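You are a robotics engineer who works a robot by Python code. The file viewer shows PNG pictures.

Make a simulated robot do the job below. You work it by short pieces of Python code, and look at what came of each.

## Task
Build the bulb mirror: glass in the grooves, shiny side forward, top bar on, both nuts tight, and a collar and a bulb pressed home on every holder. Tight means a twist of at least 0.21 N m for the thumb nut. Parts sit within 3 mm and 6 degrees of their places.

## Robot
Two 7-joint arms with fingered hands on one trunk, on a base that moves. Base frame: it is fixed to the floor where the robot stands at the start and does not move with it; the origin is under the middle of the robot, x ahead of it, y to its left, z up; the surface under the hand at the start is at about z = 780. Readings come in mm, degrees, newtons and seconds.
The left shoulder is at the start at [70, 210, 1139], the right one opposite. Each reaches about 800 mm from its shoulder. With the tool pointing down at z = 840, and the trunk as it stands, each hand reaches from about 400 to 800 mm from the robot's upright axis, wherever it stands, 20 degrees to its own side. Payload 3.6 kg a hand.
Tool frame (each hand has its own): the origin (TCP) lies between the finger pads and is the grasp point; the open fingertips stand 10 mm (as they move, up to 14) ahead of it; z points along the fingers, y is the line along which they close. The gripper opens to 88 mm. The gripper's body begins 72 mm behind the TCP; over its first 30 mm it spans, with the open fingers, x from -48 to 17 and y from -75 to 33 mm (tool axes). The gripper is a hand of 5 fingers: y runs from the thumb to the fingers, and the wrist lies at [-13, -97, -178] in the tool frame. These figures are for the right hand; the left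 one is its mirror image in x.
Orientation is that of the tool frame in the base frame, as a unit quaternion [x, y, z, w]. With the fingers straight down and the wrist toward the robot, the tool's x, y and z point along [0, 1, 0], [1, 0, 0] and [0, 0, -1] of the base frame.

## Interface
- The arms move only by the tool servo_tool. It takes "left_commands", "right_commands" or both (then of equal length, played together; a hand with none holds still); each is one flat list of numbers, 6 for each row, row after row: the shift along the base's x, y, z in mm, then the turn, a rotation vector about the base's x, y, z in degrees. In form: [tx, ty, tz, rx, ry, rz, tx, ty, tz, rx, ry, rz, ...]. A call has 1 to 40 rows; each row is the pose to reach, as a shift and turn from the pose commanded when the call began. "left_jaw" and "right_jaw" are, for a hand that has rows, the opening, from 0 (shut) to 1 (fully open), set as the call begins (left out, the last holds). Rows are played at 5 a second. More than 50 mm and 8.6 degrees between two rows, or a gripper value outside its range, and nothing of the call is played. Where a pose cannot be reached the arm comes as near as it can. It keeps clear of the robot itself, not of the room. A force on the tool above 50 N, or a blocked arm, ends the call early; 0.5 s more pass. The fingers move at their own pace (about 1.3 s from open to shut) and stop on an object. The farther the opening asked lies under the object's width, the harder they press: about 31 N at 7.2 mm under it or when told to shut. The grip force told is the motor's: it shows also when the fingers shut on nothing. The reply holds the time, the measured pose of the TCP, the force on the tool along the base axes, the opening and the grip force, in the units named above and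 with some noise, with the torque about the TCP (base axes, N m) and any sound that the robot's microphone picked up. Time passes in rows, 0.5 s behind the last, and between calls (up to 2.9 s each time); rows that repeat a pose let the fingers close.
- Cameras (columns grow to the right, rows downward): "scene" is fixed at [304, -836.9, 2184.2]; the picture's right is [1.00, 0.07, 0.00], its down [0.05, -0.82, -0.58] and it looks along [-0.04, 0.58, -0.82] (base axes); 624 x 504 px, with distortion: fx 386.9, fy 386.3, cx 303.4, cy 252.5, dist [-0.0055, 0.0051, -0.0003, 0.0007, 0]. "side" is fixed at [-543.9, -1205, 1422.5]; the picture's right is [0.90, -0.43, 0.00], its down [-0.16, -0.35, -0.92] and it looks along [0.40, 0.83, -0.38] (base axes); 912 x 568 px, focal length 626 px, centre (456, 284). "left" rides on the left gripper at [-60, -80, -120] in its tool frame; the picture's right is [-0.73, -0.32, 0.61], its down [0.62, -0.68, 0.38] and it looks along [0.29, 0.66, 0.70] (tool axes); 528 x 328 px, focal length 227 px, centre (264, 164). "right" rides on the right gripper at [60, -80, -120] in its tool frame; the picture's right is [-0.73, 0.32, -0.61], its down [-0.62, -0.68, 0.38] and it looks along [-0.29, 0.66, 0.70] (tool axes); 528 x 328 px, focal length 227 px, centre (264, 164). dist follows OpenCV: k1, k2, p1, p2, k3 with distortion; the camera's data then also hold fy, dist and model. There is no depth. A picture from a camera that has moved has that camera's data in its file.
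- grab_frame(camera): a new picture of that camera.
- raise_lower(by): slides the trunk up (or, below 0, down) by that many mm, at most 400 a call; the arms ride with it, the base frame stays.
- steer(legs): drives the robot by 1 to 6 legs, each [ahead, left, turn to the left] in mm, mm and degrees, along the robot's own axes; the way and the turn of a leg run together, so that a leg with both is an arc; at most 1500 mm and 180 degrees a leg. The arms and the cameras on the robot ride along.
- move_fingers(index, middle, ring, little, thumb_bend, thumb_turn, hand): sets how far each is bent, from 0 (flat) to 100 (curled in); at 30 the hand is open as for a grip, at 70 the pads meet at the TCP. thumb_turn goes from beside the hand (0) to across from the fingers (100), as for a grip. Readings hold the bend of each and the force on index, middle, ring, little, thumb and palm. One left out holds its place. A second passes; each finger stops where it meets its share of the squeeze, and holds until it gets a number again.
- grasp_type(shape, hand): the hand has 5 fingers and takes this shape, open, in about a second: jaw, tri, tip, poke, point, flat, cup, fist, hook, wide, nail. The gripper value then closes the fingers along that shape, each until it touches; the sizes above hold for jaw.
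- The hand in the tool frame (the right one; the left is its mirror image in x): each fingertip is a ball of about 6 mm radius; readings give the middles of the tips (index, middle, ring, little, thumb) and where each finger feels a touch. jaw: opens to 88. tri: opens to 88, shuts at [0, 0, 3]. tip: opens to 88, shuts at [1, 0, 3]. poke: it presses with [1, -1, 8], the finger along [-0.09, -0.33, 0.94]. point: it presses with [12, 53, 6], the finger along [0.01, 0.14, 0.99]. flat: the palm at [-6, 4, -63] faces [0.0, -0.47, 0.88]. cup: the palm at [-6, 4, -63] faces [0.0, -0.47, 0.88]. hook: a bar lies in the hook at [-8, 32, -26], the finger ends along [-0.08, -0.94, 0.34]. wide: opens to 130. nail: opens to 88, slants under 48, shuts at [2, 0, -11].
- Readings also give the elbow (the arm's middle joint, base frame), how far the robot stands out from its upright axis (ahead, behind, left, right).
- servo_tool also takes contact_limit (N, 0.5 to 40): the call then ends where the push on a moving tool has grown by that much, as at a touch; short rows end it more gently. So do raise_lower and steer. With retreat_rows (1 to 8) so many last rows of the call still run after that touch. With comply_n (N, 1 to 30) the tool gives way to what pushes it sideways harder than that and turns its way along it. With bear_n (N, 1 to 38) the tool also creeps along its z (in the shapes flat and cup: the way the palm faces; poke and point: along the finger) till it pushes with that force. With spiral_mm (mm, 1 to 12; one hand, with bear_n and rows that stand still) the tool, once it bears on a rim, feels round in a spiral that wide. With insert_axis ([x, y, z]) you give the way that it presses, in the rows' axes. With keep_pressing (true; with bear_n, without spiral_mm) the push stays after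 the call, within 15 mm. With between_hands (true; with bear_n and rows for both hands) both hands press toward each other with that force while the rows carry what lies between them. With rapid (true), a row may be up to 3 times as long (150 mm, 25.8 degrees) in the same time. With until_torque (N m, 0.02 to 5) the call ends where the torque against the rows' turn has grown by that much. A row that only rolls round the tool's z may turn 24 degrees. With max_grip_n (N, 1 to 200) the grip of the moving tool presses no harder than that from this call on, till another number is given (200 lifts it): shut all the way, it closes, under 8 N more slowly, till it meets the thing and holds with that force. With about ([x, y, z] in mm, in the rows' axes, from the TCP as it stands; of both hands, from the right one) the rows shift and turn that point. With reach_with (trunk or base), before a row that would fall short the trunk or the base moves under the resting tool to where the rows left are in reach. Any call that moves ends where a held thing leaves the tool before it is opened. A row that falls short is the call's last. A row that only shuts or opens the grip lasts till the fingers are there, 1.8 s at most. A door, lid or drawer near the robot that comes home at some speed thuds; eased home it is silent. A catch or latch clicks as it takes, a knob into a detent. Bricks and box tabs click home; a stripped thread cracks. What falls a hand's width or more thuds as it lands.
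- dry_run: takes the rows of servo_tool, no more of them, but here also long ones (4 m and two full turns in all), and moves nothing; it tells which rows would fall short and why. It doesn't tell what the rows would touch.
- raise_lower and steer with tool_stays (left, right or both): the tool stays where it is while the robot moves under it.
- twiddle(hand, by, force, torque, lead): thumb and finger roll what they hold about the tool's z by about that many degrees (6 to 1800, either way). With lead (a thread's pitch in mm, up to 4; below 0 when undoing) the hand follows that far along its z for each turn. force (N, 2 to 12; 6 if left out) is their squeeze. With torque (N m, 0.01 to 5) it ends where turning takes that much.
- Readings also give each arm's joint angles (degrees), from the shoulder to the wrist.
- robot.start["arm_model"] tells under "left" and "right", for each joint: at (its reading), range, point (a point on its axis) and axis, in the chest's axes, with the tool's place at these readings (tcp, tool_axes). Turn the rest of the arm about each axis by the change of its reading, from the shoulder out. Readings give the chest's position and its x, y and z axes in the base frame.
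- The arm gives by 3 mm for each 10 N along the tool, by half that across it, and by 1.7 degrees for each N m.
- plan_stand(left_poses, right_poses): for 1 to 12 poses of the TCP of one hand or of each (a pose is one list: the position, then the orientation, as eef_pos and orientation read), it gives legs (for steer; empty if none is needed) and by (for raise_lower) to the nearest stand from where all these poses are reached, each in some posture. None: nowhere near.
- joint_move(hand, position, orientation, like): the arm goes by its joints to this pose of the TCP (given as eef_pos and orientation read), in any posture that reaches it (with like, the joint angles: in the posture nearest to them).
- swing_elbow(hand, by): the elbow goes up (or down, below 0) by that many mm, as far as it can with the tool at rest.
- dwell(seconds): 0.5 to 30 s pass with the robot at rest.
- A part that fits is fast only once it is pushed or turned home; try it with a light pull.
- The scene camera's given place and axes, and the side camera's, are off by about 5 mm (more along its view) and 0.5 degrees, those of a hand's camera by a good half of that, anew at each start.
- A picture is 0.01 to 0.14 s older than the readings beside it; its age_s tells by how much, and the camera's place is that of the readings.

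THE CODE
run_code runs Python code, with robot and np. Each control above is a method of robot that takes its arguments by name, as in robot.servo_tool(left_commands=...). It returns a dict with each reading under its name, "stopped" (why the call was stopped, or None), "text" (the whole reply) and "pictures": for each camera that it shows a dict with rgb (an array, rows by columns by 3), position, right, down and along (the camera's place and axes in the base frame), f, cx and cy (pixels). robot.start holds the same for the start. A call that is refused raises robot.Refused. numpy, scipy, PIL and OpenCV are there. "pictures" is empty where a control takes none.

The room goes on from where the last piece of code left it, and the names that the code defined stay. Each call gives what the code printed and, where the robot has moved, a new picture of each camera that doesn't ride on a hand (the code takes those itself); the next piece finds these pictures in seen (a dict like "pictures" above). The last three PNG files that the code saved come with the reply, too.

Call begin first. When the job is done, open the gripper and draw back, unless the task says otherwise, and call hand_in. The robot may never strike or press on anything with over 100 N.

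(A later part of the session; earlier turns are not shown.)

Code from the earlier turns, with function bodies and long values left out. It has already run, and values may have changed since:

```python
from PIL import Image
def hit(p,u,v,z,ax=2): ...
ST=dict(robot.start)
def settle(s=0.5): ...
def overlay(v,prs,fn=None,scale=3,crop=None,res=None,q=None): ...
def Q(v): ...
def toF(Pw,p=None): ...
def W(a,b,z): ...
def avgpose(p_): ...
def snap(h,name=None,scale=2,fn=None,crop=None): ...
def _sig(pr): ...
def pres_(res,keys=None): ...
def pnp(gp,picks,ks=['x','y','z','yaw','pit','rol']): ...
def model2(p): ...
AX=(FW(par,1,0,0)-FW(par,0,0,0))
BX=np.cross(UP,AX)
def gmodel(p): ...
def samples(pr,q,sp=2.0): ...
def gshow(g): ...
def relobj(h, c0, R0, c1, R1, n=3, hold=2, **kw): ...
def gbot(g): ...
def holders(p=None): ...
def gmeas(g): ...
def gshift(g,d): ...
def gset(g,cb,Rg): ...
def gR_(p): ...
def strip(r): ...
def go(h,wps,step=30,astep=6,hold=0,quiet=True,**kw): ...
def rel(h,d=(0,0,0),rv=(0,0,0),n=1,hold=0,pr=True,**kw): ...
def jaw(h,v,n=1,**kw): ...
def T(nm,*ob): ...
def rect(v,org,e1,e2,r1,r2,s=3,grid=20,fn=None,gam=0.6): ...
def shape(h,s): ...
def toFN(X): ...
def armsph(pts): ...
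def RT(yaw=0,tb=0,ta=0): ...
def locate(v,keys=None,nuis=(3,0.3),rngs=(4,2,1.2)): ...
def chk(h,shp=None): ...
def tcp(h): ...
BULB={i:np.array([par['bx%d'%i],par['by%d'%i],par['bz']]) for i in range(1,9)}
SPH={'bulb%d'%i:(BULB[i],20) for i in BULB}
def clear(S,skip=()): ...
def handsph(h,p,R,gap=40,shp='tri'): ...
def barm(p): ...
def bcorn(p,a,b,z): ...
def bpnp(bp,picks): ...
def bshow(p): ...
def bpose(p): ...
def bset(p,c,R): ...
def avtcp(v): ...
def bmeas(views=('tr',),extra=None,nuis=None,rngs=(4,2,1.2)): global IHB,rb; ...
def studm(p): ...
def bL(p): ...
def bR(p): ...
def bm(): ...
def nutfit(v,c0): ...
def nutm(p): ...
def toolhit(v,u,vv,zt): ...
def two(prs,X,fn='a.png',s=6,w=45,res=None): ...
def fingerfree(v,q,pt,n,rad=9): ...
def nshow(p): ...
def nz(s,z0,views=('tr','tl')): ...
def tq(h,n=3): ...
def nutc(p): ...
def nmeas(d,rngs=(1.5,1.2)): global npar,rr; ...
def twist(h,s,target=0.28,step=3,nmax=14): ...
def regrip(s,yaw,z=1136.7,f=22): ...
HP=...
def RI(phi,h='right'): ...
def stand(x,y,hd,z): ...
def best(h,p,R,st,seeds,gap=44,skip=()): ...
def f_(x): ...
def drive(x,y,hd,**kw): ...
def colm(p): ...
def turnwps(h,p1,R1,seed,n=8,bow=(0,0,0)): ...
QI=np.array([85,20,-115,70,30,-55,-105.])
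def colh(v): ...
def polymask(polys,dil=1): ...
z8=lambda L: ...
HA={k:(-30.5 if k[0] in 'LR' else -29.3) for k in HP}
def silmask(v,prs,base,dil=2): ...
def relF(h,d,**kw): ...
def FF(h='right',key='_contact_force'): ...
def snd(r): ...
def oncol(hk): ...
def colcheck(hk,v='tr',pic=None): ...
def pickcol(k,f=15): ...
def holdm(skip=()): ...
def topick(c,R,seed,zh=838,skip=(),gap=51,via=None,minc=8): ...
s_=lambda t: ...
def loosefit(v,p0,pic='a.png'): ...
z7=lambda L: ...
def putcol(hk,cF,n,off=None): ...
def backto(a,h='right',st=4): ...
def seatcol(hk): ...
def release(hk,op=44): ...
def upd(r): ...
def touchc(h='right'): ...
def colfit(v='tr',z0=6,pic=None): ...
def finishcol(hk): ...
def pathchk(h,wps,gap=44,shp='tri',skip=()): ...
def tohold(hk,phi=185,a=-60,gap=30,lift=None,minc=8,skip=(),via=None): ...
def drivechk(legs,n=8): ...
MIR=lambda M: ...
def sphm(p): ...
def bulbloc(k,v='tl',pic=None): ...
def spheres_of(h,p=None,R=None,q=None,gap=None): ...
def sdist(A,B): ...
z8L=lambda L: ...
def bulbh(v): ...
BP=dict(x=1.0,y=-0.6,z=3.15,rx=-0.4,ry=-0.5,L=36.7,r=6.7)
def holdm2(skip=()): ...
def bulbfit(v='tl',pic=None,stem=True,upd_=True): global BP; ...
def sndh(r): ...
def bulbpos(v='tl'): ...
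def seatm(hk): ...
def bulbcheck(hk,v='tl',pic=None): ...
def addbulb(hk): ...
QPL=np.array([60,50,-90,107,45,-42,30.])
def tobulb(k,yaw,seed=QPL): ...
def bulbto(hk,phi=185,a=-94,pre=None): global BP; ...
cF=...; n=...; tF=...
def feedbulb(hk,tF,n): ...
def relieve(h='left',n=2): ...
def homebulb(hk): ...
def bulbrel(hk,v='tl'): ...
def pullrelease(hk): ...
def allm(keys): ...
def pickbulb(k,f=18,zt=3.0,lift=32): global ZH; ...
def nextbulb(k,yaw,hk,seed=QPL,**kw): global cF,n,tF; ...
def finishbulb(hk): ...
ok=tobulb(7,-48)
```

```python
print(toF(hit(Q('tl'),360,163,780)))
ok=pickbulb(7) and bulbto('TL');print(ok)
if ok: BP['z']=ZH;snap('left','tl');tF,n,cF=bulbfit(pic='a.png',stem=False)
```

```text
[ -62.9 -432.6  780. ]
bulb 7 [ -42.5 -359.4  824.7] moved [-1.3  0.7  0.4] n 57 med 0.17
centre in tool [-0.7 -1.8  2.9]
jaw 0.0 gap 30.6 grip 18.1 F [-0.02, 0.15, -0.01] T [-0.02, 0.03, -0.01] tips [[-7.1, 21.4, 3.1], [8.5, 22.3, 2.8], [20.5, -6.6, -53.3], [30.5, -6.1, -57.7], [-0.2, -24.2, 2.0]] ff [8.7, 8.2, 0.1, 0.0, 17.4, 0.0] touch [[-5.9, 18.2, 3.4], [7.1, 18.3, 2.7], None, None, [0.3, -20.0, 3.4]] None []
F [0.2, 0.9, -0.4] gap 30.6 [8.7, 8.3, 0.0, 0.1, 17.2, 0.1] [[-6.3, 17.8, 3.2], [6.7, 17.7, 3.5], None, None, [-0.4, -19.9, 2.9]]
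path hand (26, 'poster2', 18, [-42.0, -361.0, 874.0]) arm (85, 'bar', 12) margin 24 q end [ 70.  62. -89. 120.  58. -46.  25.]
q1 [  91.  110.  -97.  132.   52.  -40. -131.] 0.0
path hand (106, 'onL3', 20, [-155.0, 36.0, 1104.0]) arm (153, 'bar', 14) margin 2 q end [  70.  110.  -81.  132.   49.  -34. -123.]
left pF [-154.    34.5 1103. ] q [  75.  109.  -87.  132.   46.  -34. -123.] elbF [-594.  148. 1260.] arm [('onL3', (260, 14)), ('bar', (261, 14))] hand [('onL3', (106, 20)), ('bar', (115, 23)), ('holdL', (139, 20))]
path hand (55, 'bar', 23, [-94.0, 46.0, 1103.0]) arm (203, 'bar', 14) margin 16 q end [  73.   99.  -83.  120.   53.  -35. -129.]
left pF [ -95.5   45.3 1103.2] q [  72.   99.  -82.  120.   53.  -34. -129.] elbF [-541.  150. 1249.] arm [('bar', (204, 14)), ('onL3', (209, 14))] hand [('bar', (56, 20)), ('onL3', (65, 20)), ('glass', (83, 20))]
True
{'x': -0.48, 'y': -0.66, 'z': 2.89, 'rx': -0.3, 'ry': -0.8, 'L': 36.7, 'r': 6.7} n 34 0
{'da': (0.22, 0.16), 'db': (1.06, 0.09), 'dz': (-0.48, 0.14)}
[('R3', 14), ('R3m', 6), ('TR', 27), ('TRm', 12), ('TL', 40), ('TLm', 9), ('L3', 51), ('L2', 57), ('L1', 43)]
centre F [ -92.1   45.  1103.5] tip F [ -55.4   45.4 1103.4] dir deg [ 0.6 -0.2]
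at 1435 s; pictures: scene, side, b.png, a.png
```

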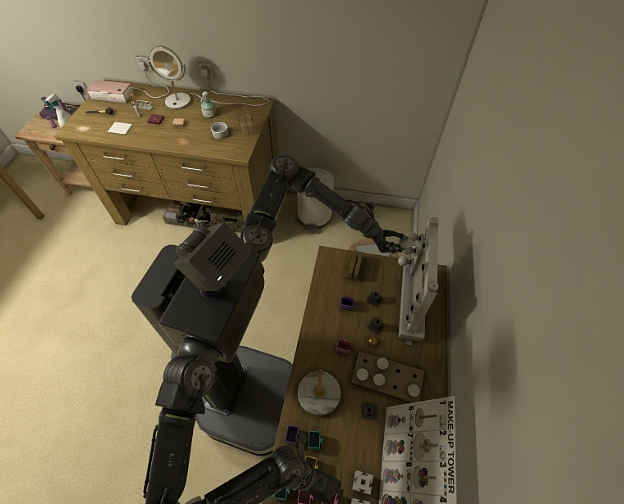

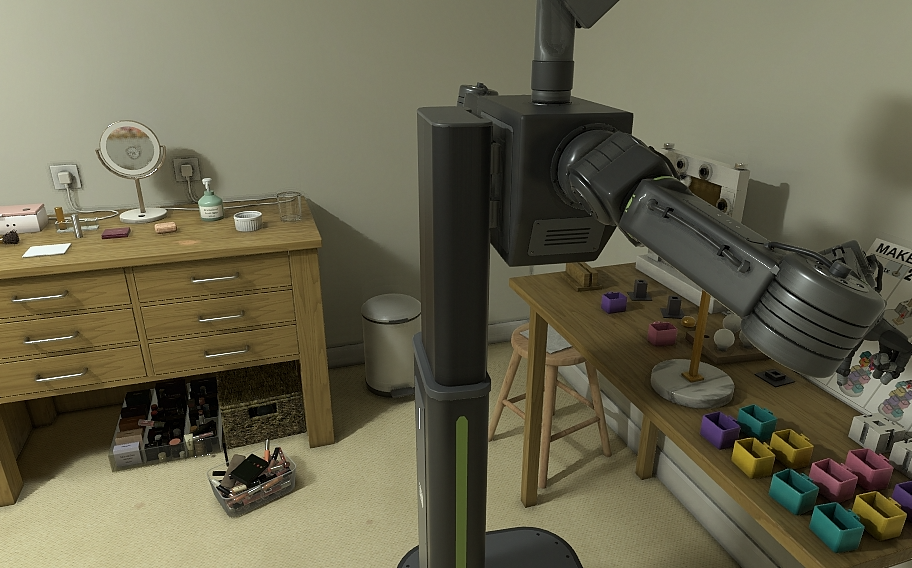

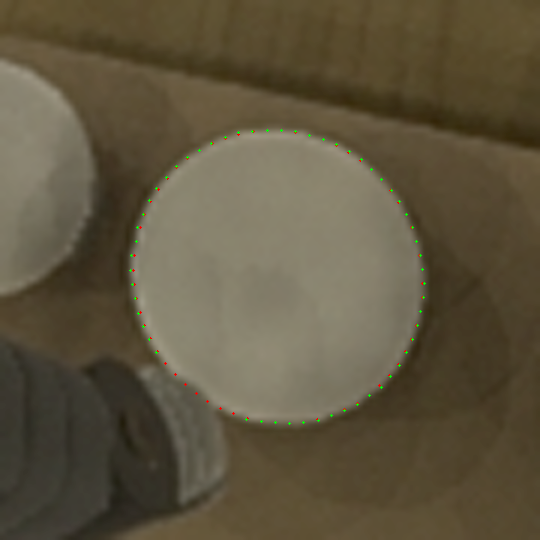

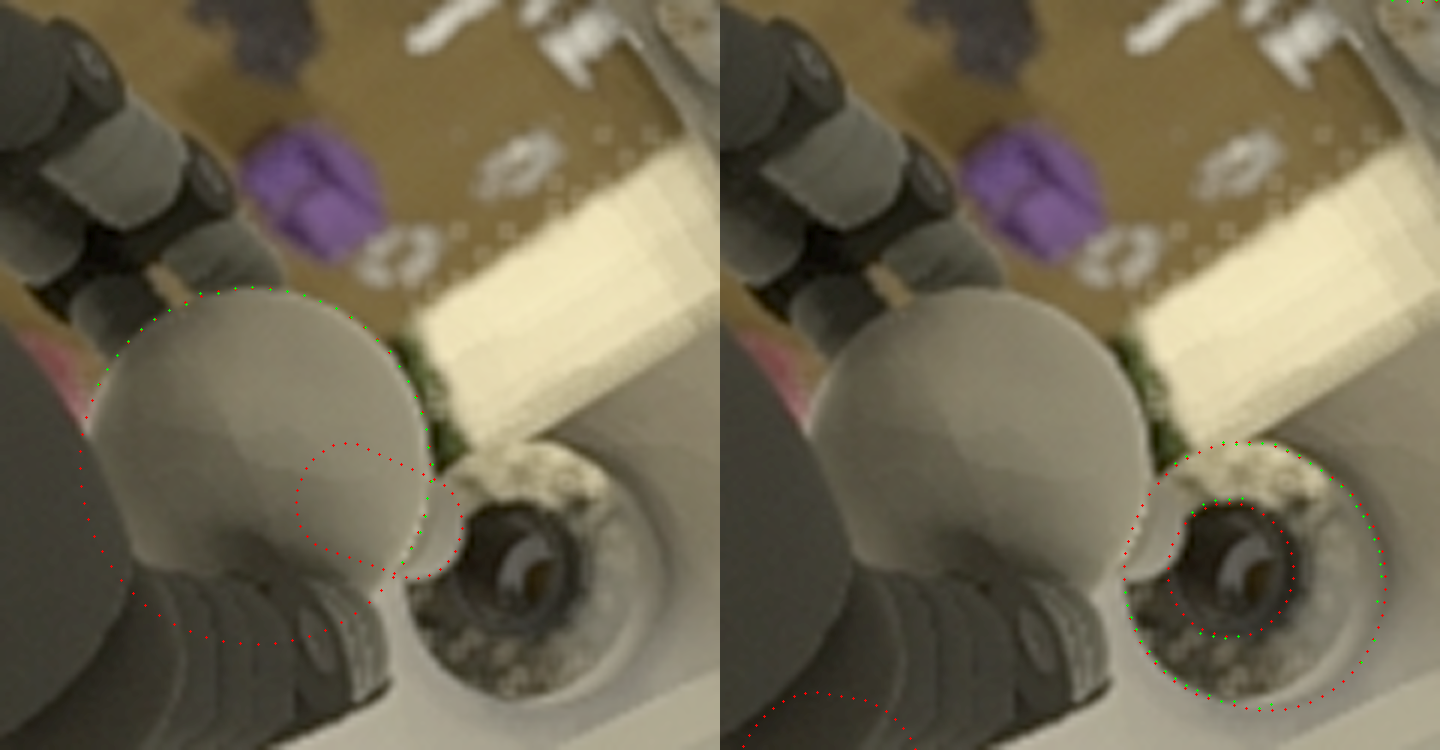

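```python
print(finishbulb('TL'))
```

```text
{'x': -0.82, 'y': -0.44, 'z': 2.76, 'rx': 0.21, 'ry': -1.08, 'L': 36.7, 'r': 6.7} n 34 12
{'da': (0.06, 0.15), 'db': (0.79, 0.09), 'dz': (-0.24, 0.16)}
[('TR', 29), ('TRm', 9), ('TL', 26), ('TLm', 9), ('L3', 56), ('L2', 60), ('L1', 48)]
centre F [ -75.3   44.6 1104.1] tip F [ -38.6   45.2 1104.3] dir deg [0.9 0.3]
  !! stopped in row 17 (left hand): the force on the tool changed by as much as was asked; the commanded pose now lies on the row's line, as far along as the tool got ['heard: snap']
heard ['heard: snap'] F [-1.4  2.   0.5] in hand [-1.1 -0.6  2.8] centre [ -55.9   46.4 1102.6] depth 10.1
pressed [-9.1 -0.8 -1.7] [-0.8 -0.6  2.1] [ -56.2   47.2 1102.9] [ -56.3   45.4 1103.7] []
pulled [3.2 0.5 0.3] [-0.8 -0.7  3.3] [ -56.6   46.1 1102.8] [ -56.2   45.3 1103.8] []
jaw 0.5909090909090909 gap 52.4 grip 0.0 F [-0.02, 0.14, -0.18] T [0.0, 0.0, -0.01] tips [[-7.3, 32.0, 2.5], [6.8, 31.8, 3.6], [20.7, -5.9, -46.5], [30.8, -6.7, -51.4], [0.0, -32.8, 3.6]] ff [0.1, 0.0, 0.0, 0.1, 0.0, 0.0] touch None None []
{'da': (0.72, 0.18), 'db': (1.28, 0.09), 'dz': (-0.01, 0.16), 'ba': (-58.0, 0.53), 'bb': (0.0, 0.23), 'bz': (0.22, 0.28), 's': (-3.6, 0.76)}
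left pF [ -91.    45.5 1102.4] q [  71.   99.  -81.  119.   53.  -34. -129.] elbF [-539.  151. 1250.] arm [('onTL', (164, 14)), ('bar', (202, 14))] hand [('onTL', (17, 17)), ('bar', (53, 23)), ('onL3', (60, 20))]
True
at 1454 s; pictures: scene, side, a.png, b.png, c.png
```

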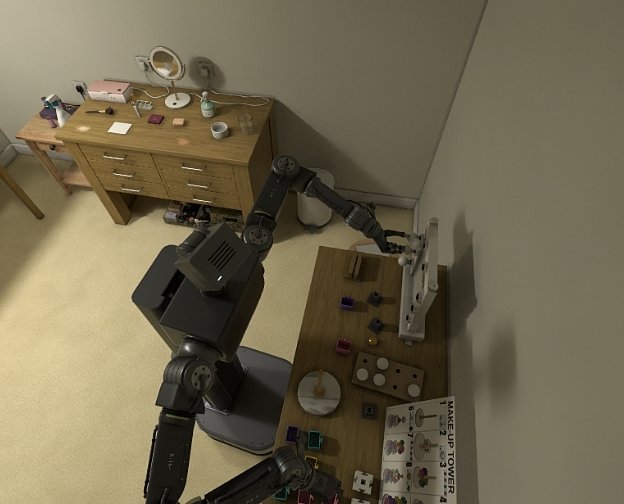

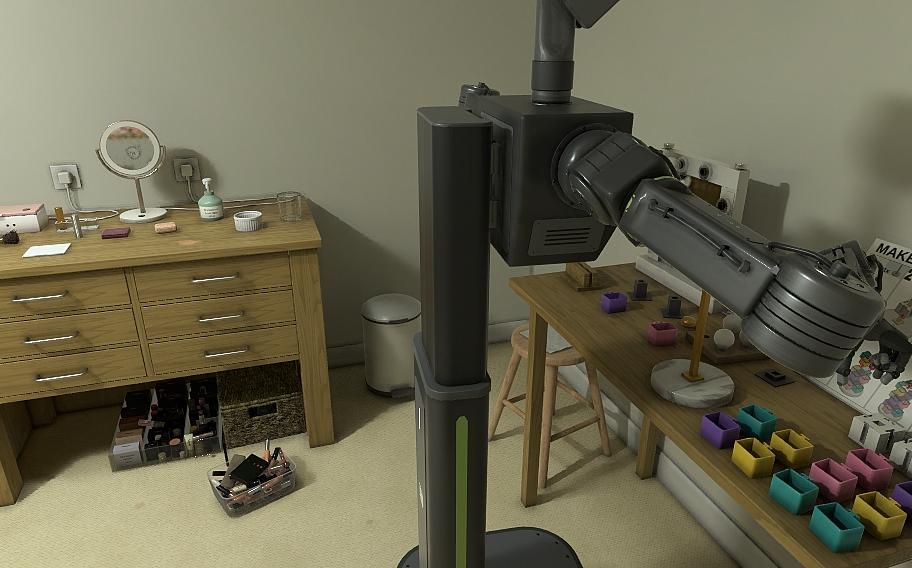

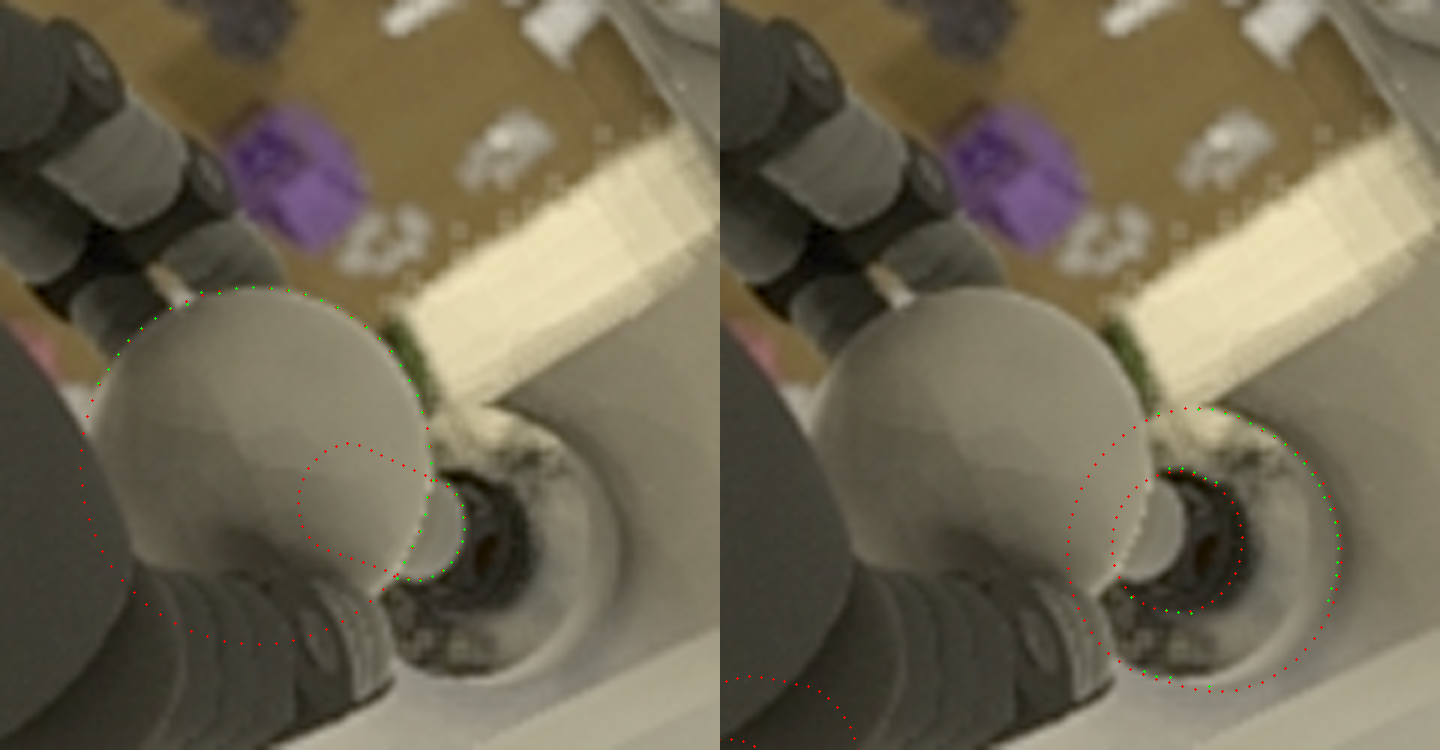

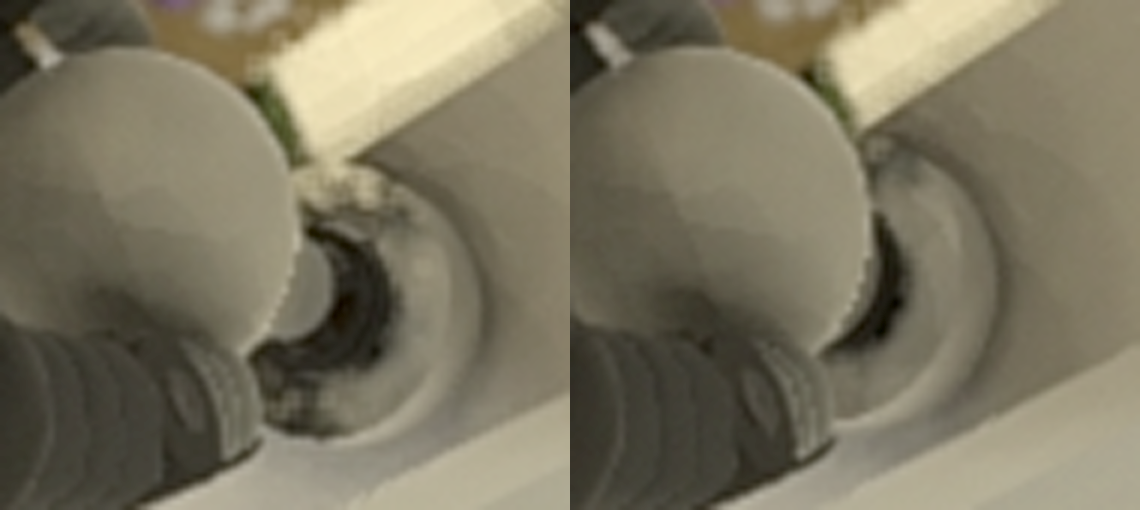

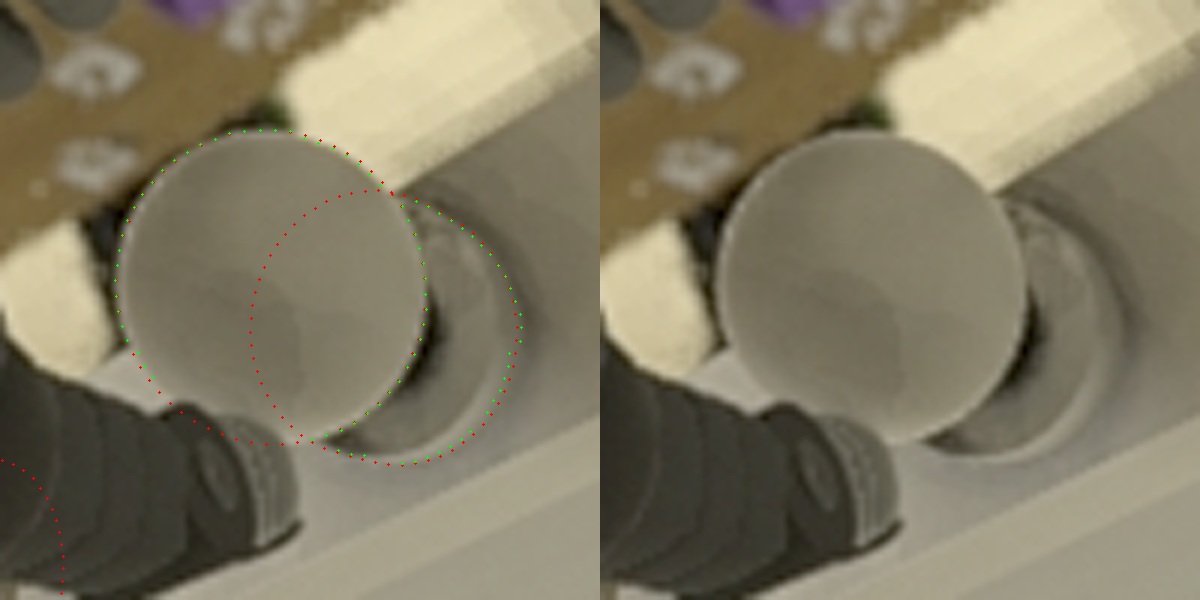

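```python
for yaw in(5,-5,-15,-25,-35):
    p_=np.array([*BULB[8][:2],827.4]);o=best('left',p_,RT(yaw),(None,None),[QPL]);print(yaw,clear(handsph('left',p_,RT(yaw),52),('bulb8','tray','table')),clear(handsph('left',p_+[0,0,60],RT(yaw),52),('bulb8',))[:1],o[1:] if o else None)
```

```text
5 [('poster2', (23, 4)), ('poster1', (47, 14)), ('bulb6', (55, 16))] [('poster2', (43, 14))] (26.937624110006205, ('poster2', (50, 14)), array([ 63.,   7., -85.,  46.,  33., -54.,  70.]), array([-284., -178., 1102.]))
-5 [('poster2', (34, 4)), ('poster1', (44, 18)), ('bulb6', (54, 16))] [('poster2', (43, 11))] (32.55706726920045, ('poster2', (61, 14)), array([ 63.,  10., -85.,  49.,  37., -48.,  59.]), array([-284., -163., 1102.]))
-15 [('poster1', (35, 18)), ('poster2', (37, 18)), ('bulb6', (55, 16))] [('poster2', (35, 18))] (35.20575849298454, ('poster2', (72, 14)), array([ 63.,  12., -85.,  49.,  43., -43.,  46.]), array([-283., -152., 1103.]))
-25 [('poster1', (27, 18)), ('poster2', (29, 18)), ('bulb6', (57, 16))] [('poster2', (27, 18))] (36.227934090600286, ('poster2', (82, 14)), array([ 64.,  13., -86.,  48.,  54., -37.,  30.]), array([-281., -147., 1107.]))
-35 [('poster1', (20, 18)), ('poster2', (22, 18)), ('bulb6', (61, 16))] [('poster2', (20, 18))] (36.13790452015367, ('poster2', (91, 14)), array([ 65.,  13., -87.,  44.,  69., -34.,   9.]), array([-280., -148., 1110.]))
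at 1454 s; pictures: none, as the robot has not moved
```

```python
nextbulb(8,-15,'TR',seed=np.array([62,50,-88,107,35,-52,65.]))
```

```text
path hand (29, 'onTL', 17, [-106.0, 45.0, 1102.0]) arm (176, 'onTL', 14) margin 16 q end [  71.  103.  -98.  128.   21.  -29. -103.]
q1 [ 77.  58. -99. 122.  38. -60.  71.] 0.0
path hand (78, 'onTL', 17, [-153.0, 23.0, 1027.0]) arm (165, 'bar', 14) margin 6 q end [ 70.  59. -90. 122.  38. -63.  67.]
left pF [-151.1 -229.5  944.8] q [ 70.  60. -92. 122.  37. -62.  68.] elbF [-360.   71. 1182.] arm [('bar', (166, 14)), ('holdR', (180, 14))] hand [('holdR', (100, 13)), ('postR', (105, 13)), ('bulb2', (105, 20))]
at grip [('tray', (22, 20)), ('poster1', (35, 18)), ('table', (37, 20))]
path hand (35, 'poster2', 18, [9.0, -367.0, 915.0]) arm (93, 'poster3', 14) margin 19 q end [ 73.  17. -96.  60.  50. -46.  53.]
left pF [  19.2 -366.4  880.4] q [ 70.  18. -91.  61.  47. -48.  51.] elbF [-269. -126. 1139.] arm [('poster3', (95, 14)), ('poster2', (101, 14))] hand [('poster2', (35, 18)), ('bulb8', (36, 17)), ('poster3', (41, 11))]
bulb 8 [  17.9 -366.7  824.7] moved [-0.6  0.1  0.3] n 56 med 0.08
centre in tool [-0.7 -1.8  3. ]
jaw 0.0 gap 30.0 grip 18.6 F [-0.06, -0.14, -0.01] T [0.02, -0.03, 0.03] tips [[-8.1, 20.5, 3.1], [7.2, 22.7, 3.3], [21.2, -5.6, -52.2], [30.1, -6.3, -58.1], [-0.6, -24.2, 3.2]] ff [7.9, 9.2, 0.1, 0.0, 17.2, 0.0] touch [[-7.6, 18.2, 3.3], [6.3, 19.1, 2.7], None, None, [-0.8, -20.2, 3.4]] None []
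F [0.3, 0.2, 0.1] gap 30.0 [7.9, 9.4, 0.0, 0.0, 17.3, 0.0] [[-7.4, 17.6, 2.7], [6.1, 19.2, 2.8], None, None, [-0.4, -20.5, 3.3]]
path hand (37, 'poster2', 18, [19.0, -367.0, 876.0]) arm (93, 'poster3', 14) margin 17 q end [ 75.  57. -99. 126.  34. -64.  75.]
q1 [  92.  101. -102.  141.   36.  -50. -111.] 0.0
path hand (97, 'onTL', 20, [-155.0, -36.0, 1104.0]) arm (170, 'rod', 14) margin -16 q end [  94.  101. -104.  141.   37.  -50. -111.]
  ARM TOO NEAR / OUT OF REACH
ok False
at 1478 s; pictures: scene, side, b.png
```

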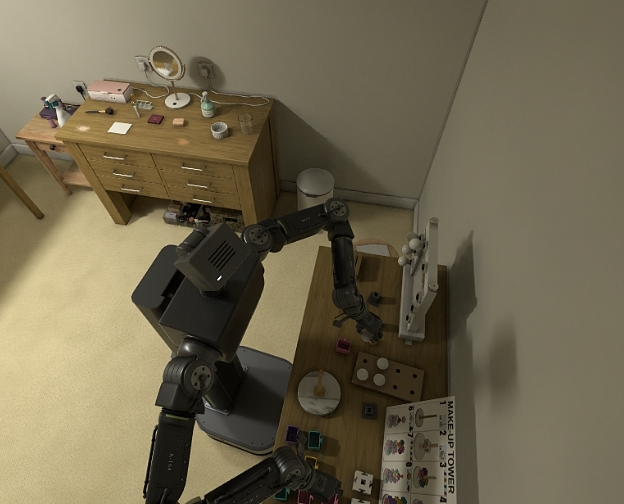

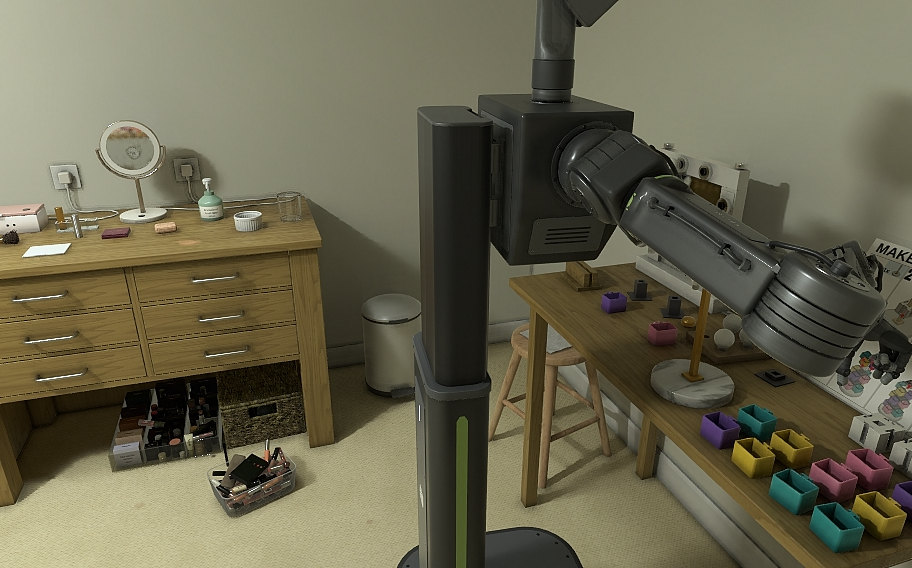

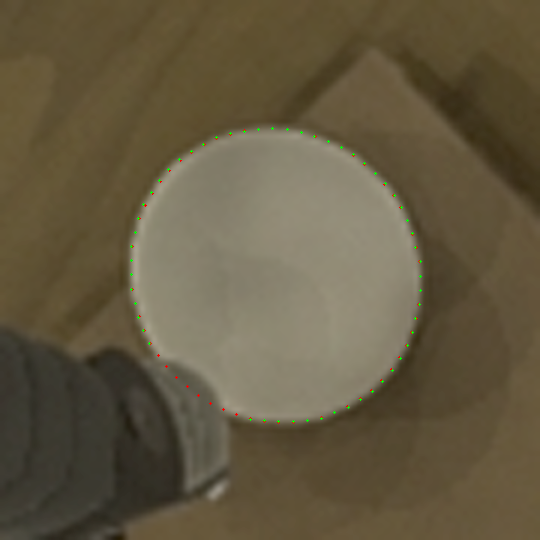

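```python
def bulbto2(hk,phi=185,a=-94,via=(-125,-20,960),pre=None):
    global BP
    BP=dict(x=0.3,y=-0.7,z=ZH,rx=0,ry=-0.8,L=36.7,r=6.7);b,z=HP[hk]
    wps=turnwps('left',W(*via),RI(phi,'left'),QI,bow=-15*AX)
    if pathchk('left',wps,gap=32)<30: return False
    r=go('left',wps,step=30,astep=6,hold=1);chk('left')
    if r['stopped'] or strip(r): return False
    wps=pre or [(W(a-16,b,z-0.5),RI(phi,'left')),(W(a,b+0.5,z-0.8),None)]
    if pathchk('left',wps,gap=32)<6: return False
    r=go('left',wps,step=15,hold=2);chk('left');return not(r['stopped'] or strip(r))
ok=bulbto2('TR');print(ok)
if ok: snap('left','tl');tF,n,cF=bulbfit(pic='a.png',stem=False)
```

```text
q1 [  68.   87. -106.  122.   -2.  -37.  -79.] 0.0
path hand (82, 'sp2', 18, [-131.0, -34.0, 959.0]) arm (169, 'rod', 14) margin 12 q end [  76.   86. -114.  122.   -3.  -37.  -78.]
left pF [-123.8  -19.1  959.8] q [  85.   86. -124.  122.   -4.  -37.  -76.] elbF [-481.  141. 1222.] arm [('purple', (186, 14)), ('onTL', (188, 14))] hand [('sp2', (84, 18)), ('purple', (111, 12)), ('glass', (112, 23))]
path hand (55, 'bar', 23, [-94.0, -44.0, 1103.0]) arm (182, 'onTL', 14) margin 11 q end [  94.   89. -103.  129.   38.  -50. -110.]
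left pF [ -93.   -44.5 1103.2] q [  97.   90. -106.  129.   38.  -49. -111.] elbF [-491.  144. 1238.] arm [('onTL', (183, 14)), ('bar', (203, 14))] hand [('bar', (54, 20)), ('onTL', (66, 20)), ('postR', (81, 23))]
True
{'x': 0.55, 'y': -1.05, 'z': 3.09, 'rx': 0.0, 'ry': -0.8, 'L': 36.7, 'r': 6.7} n 31 0
{'da': (0.7, 0.2), 'db': (1.08, 0.08), 'dz': (-0.35, 0.12)}
[('R1', 14), ('R1m', 5), ('TR', 38), ('TRm', 17), ('TL', 63), ('L3', 38), ('L2', 19)]
centre F [ -90.5  -46.3 1104.8] tip F [ -53.8  -46.  1104.8] dir deg [0.4 0. ]
at 1489 s; pictures: scene, side, a.png
```

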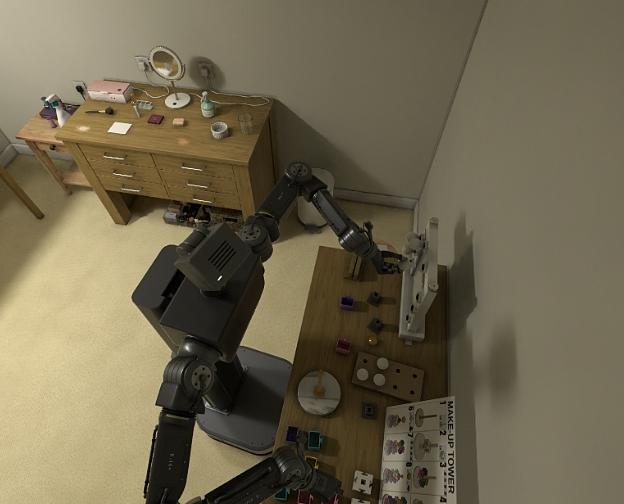

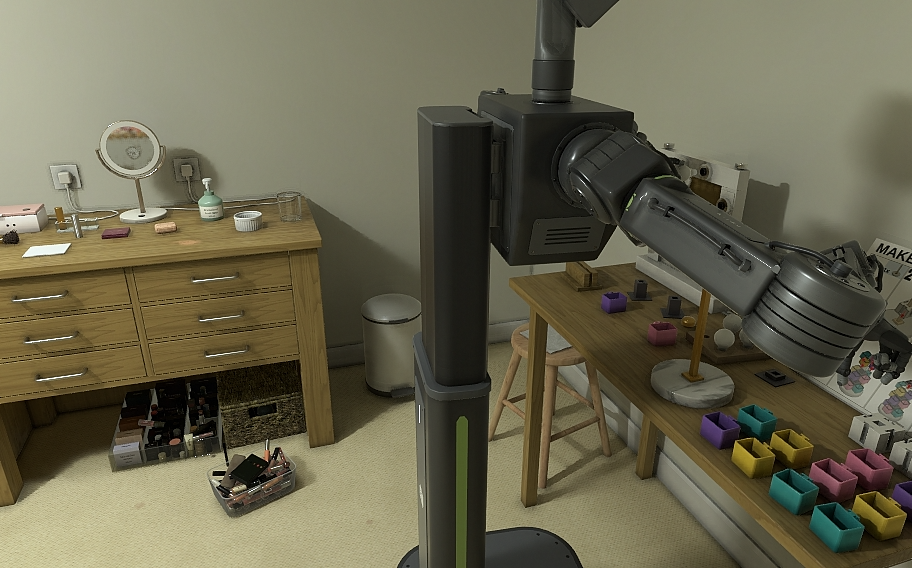

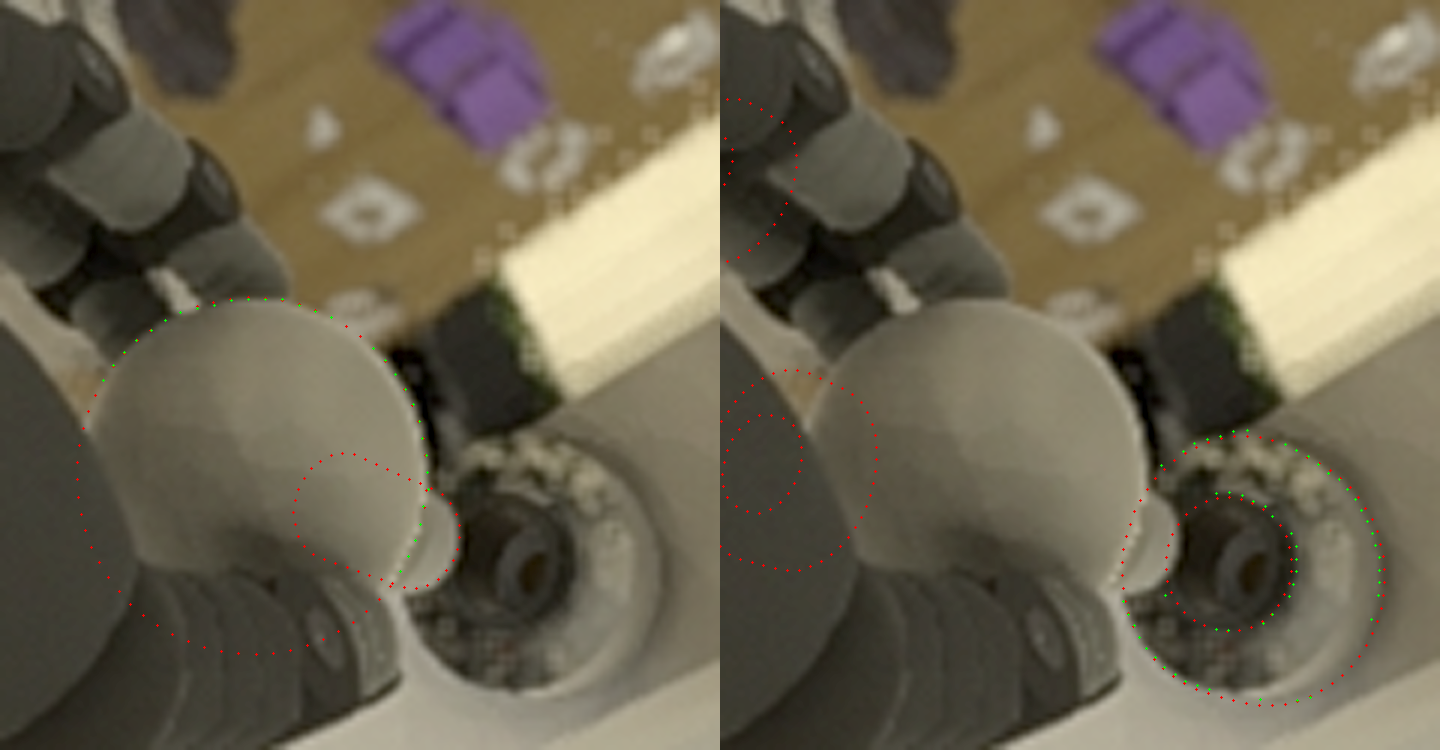

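```python
print(finishbulb('TR'))
```

```text
{'x': 0.48, 'y': -1.27, 'z': 3.13, 'rx': 0.76, 'ry': -0.07, 'L': 36.7, 'r': 6.7} n 33 12
{'da': (0.13, 0.23), 'db': (1.03, 0.09), 'dz': (-0.88, 0.13)}
[('R1', 15), ('R1m', 4), ('TR', 24), ('TRm', 11), ('TL', 62), ('L3', 29)]
centre F [ -75.5  -44.9 1104.1] tip F [ -38.9  -45.2 1104.7] dir deg [-0.4  0.9]
  !! stopped in row 7 (left hand): the force on the tool changed by as much as was asked; the commanded pose now lies on the row's line, as far along as the tool got []
heard [] F [0.9 0.5 0.4] in hand [ 0.9 -1.4  3.3] centre [ -65.1  -44.8 1102.5] depth 0.9
STUCK AT MOUTH
False
at 1493 s; pictures: scene, side, a.png, b.png
```

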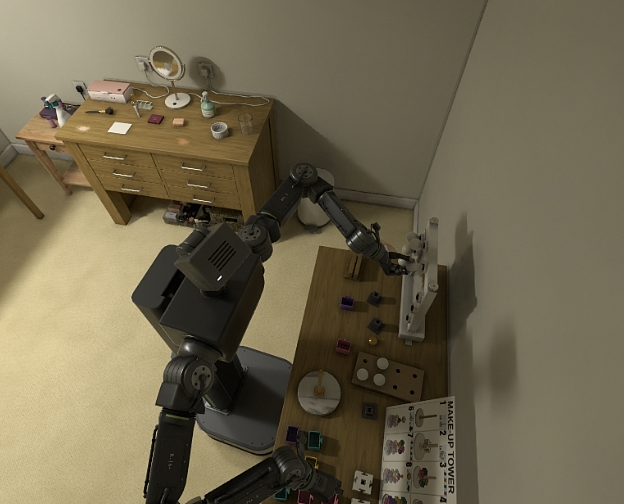

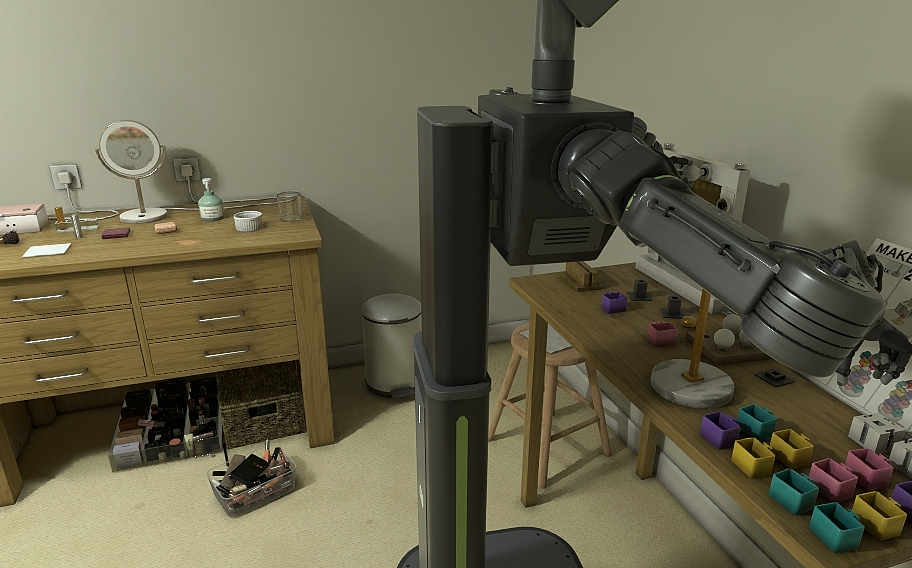

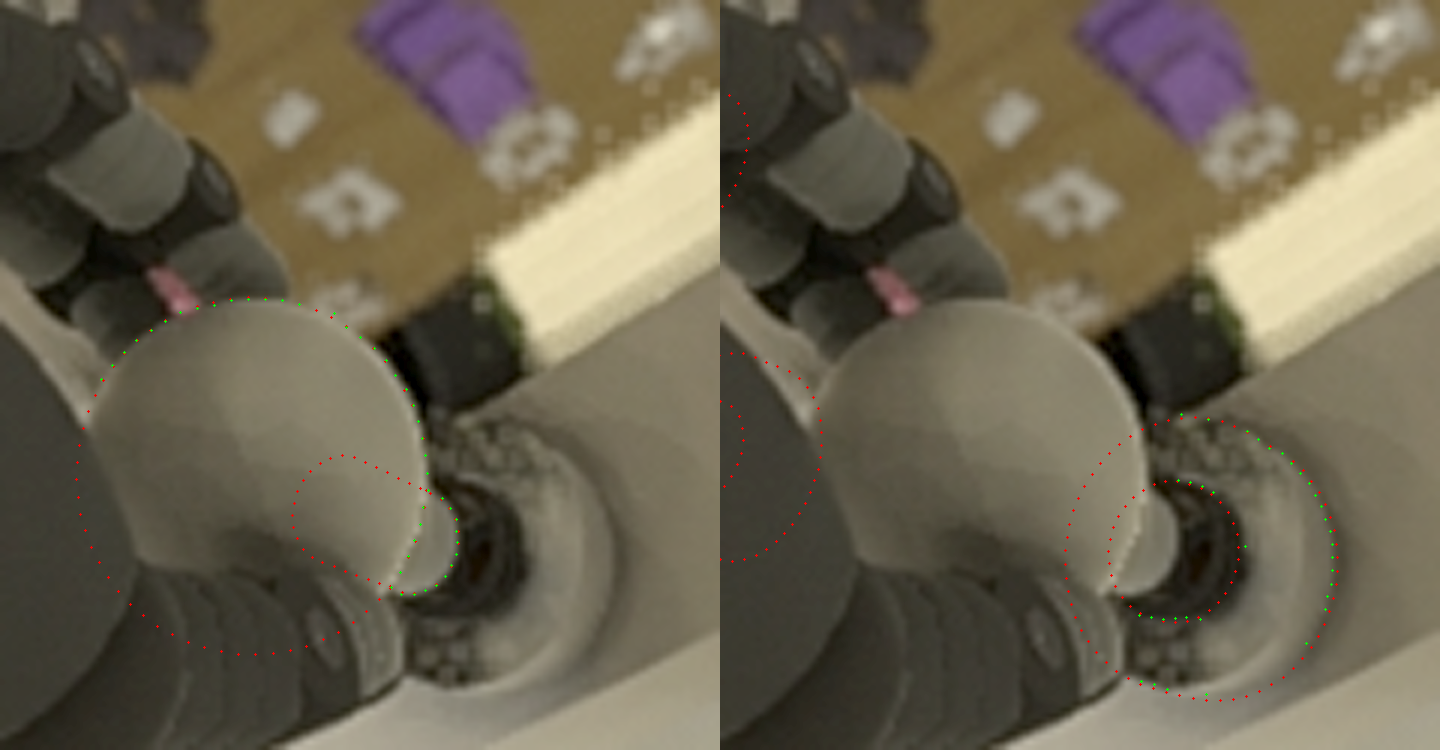

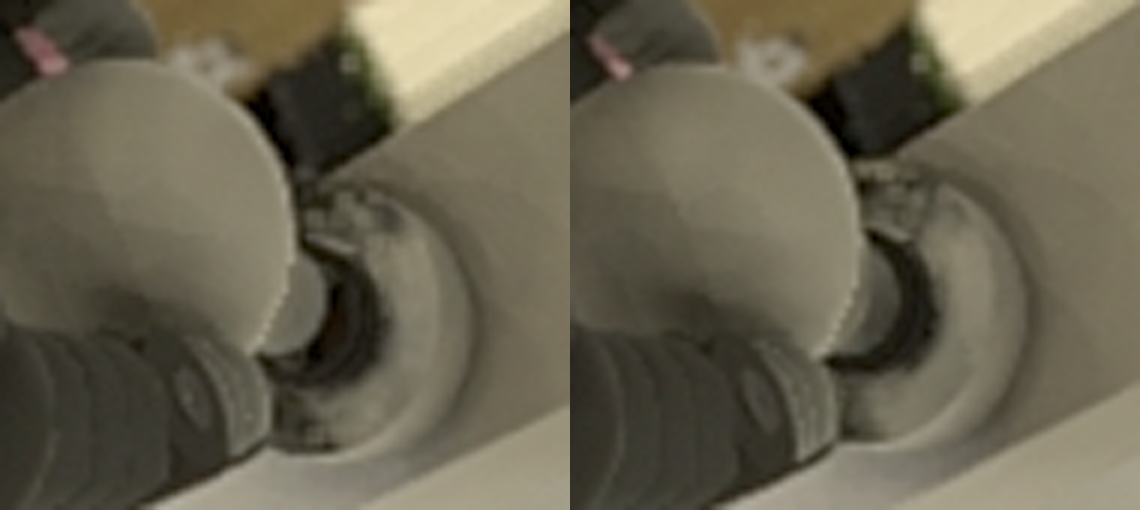

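```python
relF('left',(-2.5,0,0),hold=2,pr=False)
snap('left','tl');tF,n,cF=bulbfit(pic='a.png')
def retry(hk,off=(0,0)):
    d=np.array([HA[hk]-1.5,HP[hk][0]+off[0],HP[hk][1]+off[1]])-tF;d[0]=min(d[0],0.5);print('shift',np.round(d,2))
    relF('left',d,hold=2,pr=False);snap('left','tl2')
    r=relF('left',(16,0,0),n=16,contact_limit=2.5,pr=False);snap('left','tl3');ih,cw=bulbpos('tl3');dep=cw[0]+36.7-HA[hk]
    print('heard',sndh(r),'F',FF('left'),'in hand',ih,'centre',cw,'depth',round(dep,1))
    Image.fromarray(np.hstack([overlay(v,{},None,6,(250,170,345,255)) for v in('tl2','tl3')])).save('b.png')
    return any('snap' in s for s in sndh(r)),dep
def presson(hk,sn):
    relieve();heard=[]
    for i in range(9):
        r=relF('left',(1.2,0,0),hold=2,pr=False);F=FF('left','_mean force');heard+=sndh(r)
        if F[0]<-9 or max(abs(F[1]),abs(F[2]))>6: break
    snap('left','tl');print('pressed',F,*bulbrel(hk),heard)
    if not(sn or heard): print('NO SNAP');return False
    return pullrelease(hk)
sn,dep=retry('TR',(0.3,0))
if sn or dep>5: print(presson('TR',sn))
```

```text
{'x': 1.19, 'y': -1.49, 'z': 3.16, 'rx': 0.55, 'ry': 0.26, 'L': 36.7, 'r': 6.7} n 29 12
{'da': (1.21, 0.22), 'db': (1.26, 0.08), 'dz': (-0.05, 0.13)}
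[('R1', 14), ('R1m', 4), ('TR', 26), ('TRm', 8), ('TL', 61), ('L3', 22)]
centre F [ -68.   -45.2 1102.5] tip F [ -31.4  -45.5 1103. ] dir deg [-0.5  0.7]
shift [0.5 0.8 0.7]
  !! stopped in row 14 (left hand): the force on the tool changed by as much as was asked; the commanded pose now lies on the row's line, as far along as the tool got ['heard: snap']
heard ['heard: snap'] F [-1.7  1.6  0.8] in hand [ 0.8 -1.4  2.9] centre [ -57.5  -43.1 1103. ] depth 8.5
pressed [-9.1 -1.2 -1.8] [ 1.1 -1.3  2. ] [ -56.4  -43.4 1103.5] [ -57.   -44.3 1103.9] []
pulled [ 4.  -1.2 -1.2] [ 1.2 -1.4  2.9] [ -57.5  -43.2 1103.6] [ -57.3  -44.2 1104.3] []
jaw 0.5909090909090909 gap 51.9 grip 0.1 F [0.14, -0.08, -0.19] T [0.0, 0.03, 0.02] tips [[-6.7, 30.9, 2.3], [7.4, 32.1, 3.2], [20.9, -6.7, -46.4], [30.2, -6.5, -52.8], [-0.4, -33.2, 2.8]] ff [0.0, 0.0, 0.0, 0.0, 0.0, 0.1] touch None None []
{'da': (0.56, 0.22), 'db': (1.16, 0.08), 'dz': (-1.17, 0.12), 'ba': (-58.15, 0.59), 'bb': (0.28, 0.24), 'bz': (0.01, 0.29), 's': (-2.09, 0.61)}
left pF [ -92.4  -42.8 1100.6] q [  95.   90. -104.  129.   38.  -48. -111.] elbF [-493.  145. 1237.] arm [('onTR', (165, 14)), ('onTL', (181, 14))] hand [('onTR', (17, 17)), ('bar', (54, 17)), ('onTL', (69, 17))]
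True
at 1511 s; pictures: scene, side, a.png, b.png, c.png
```

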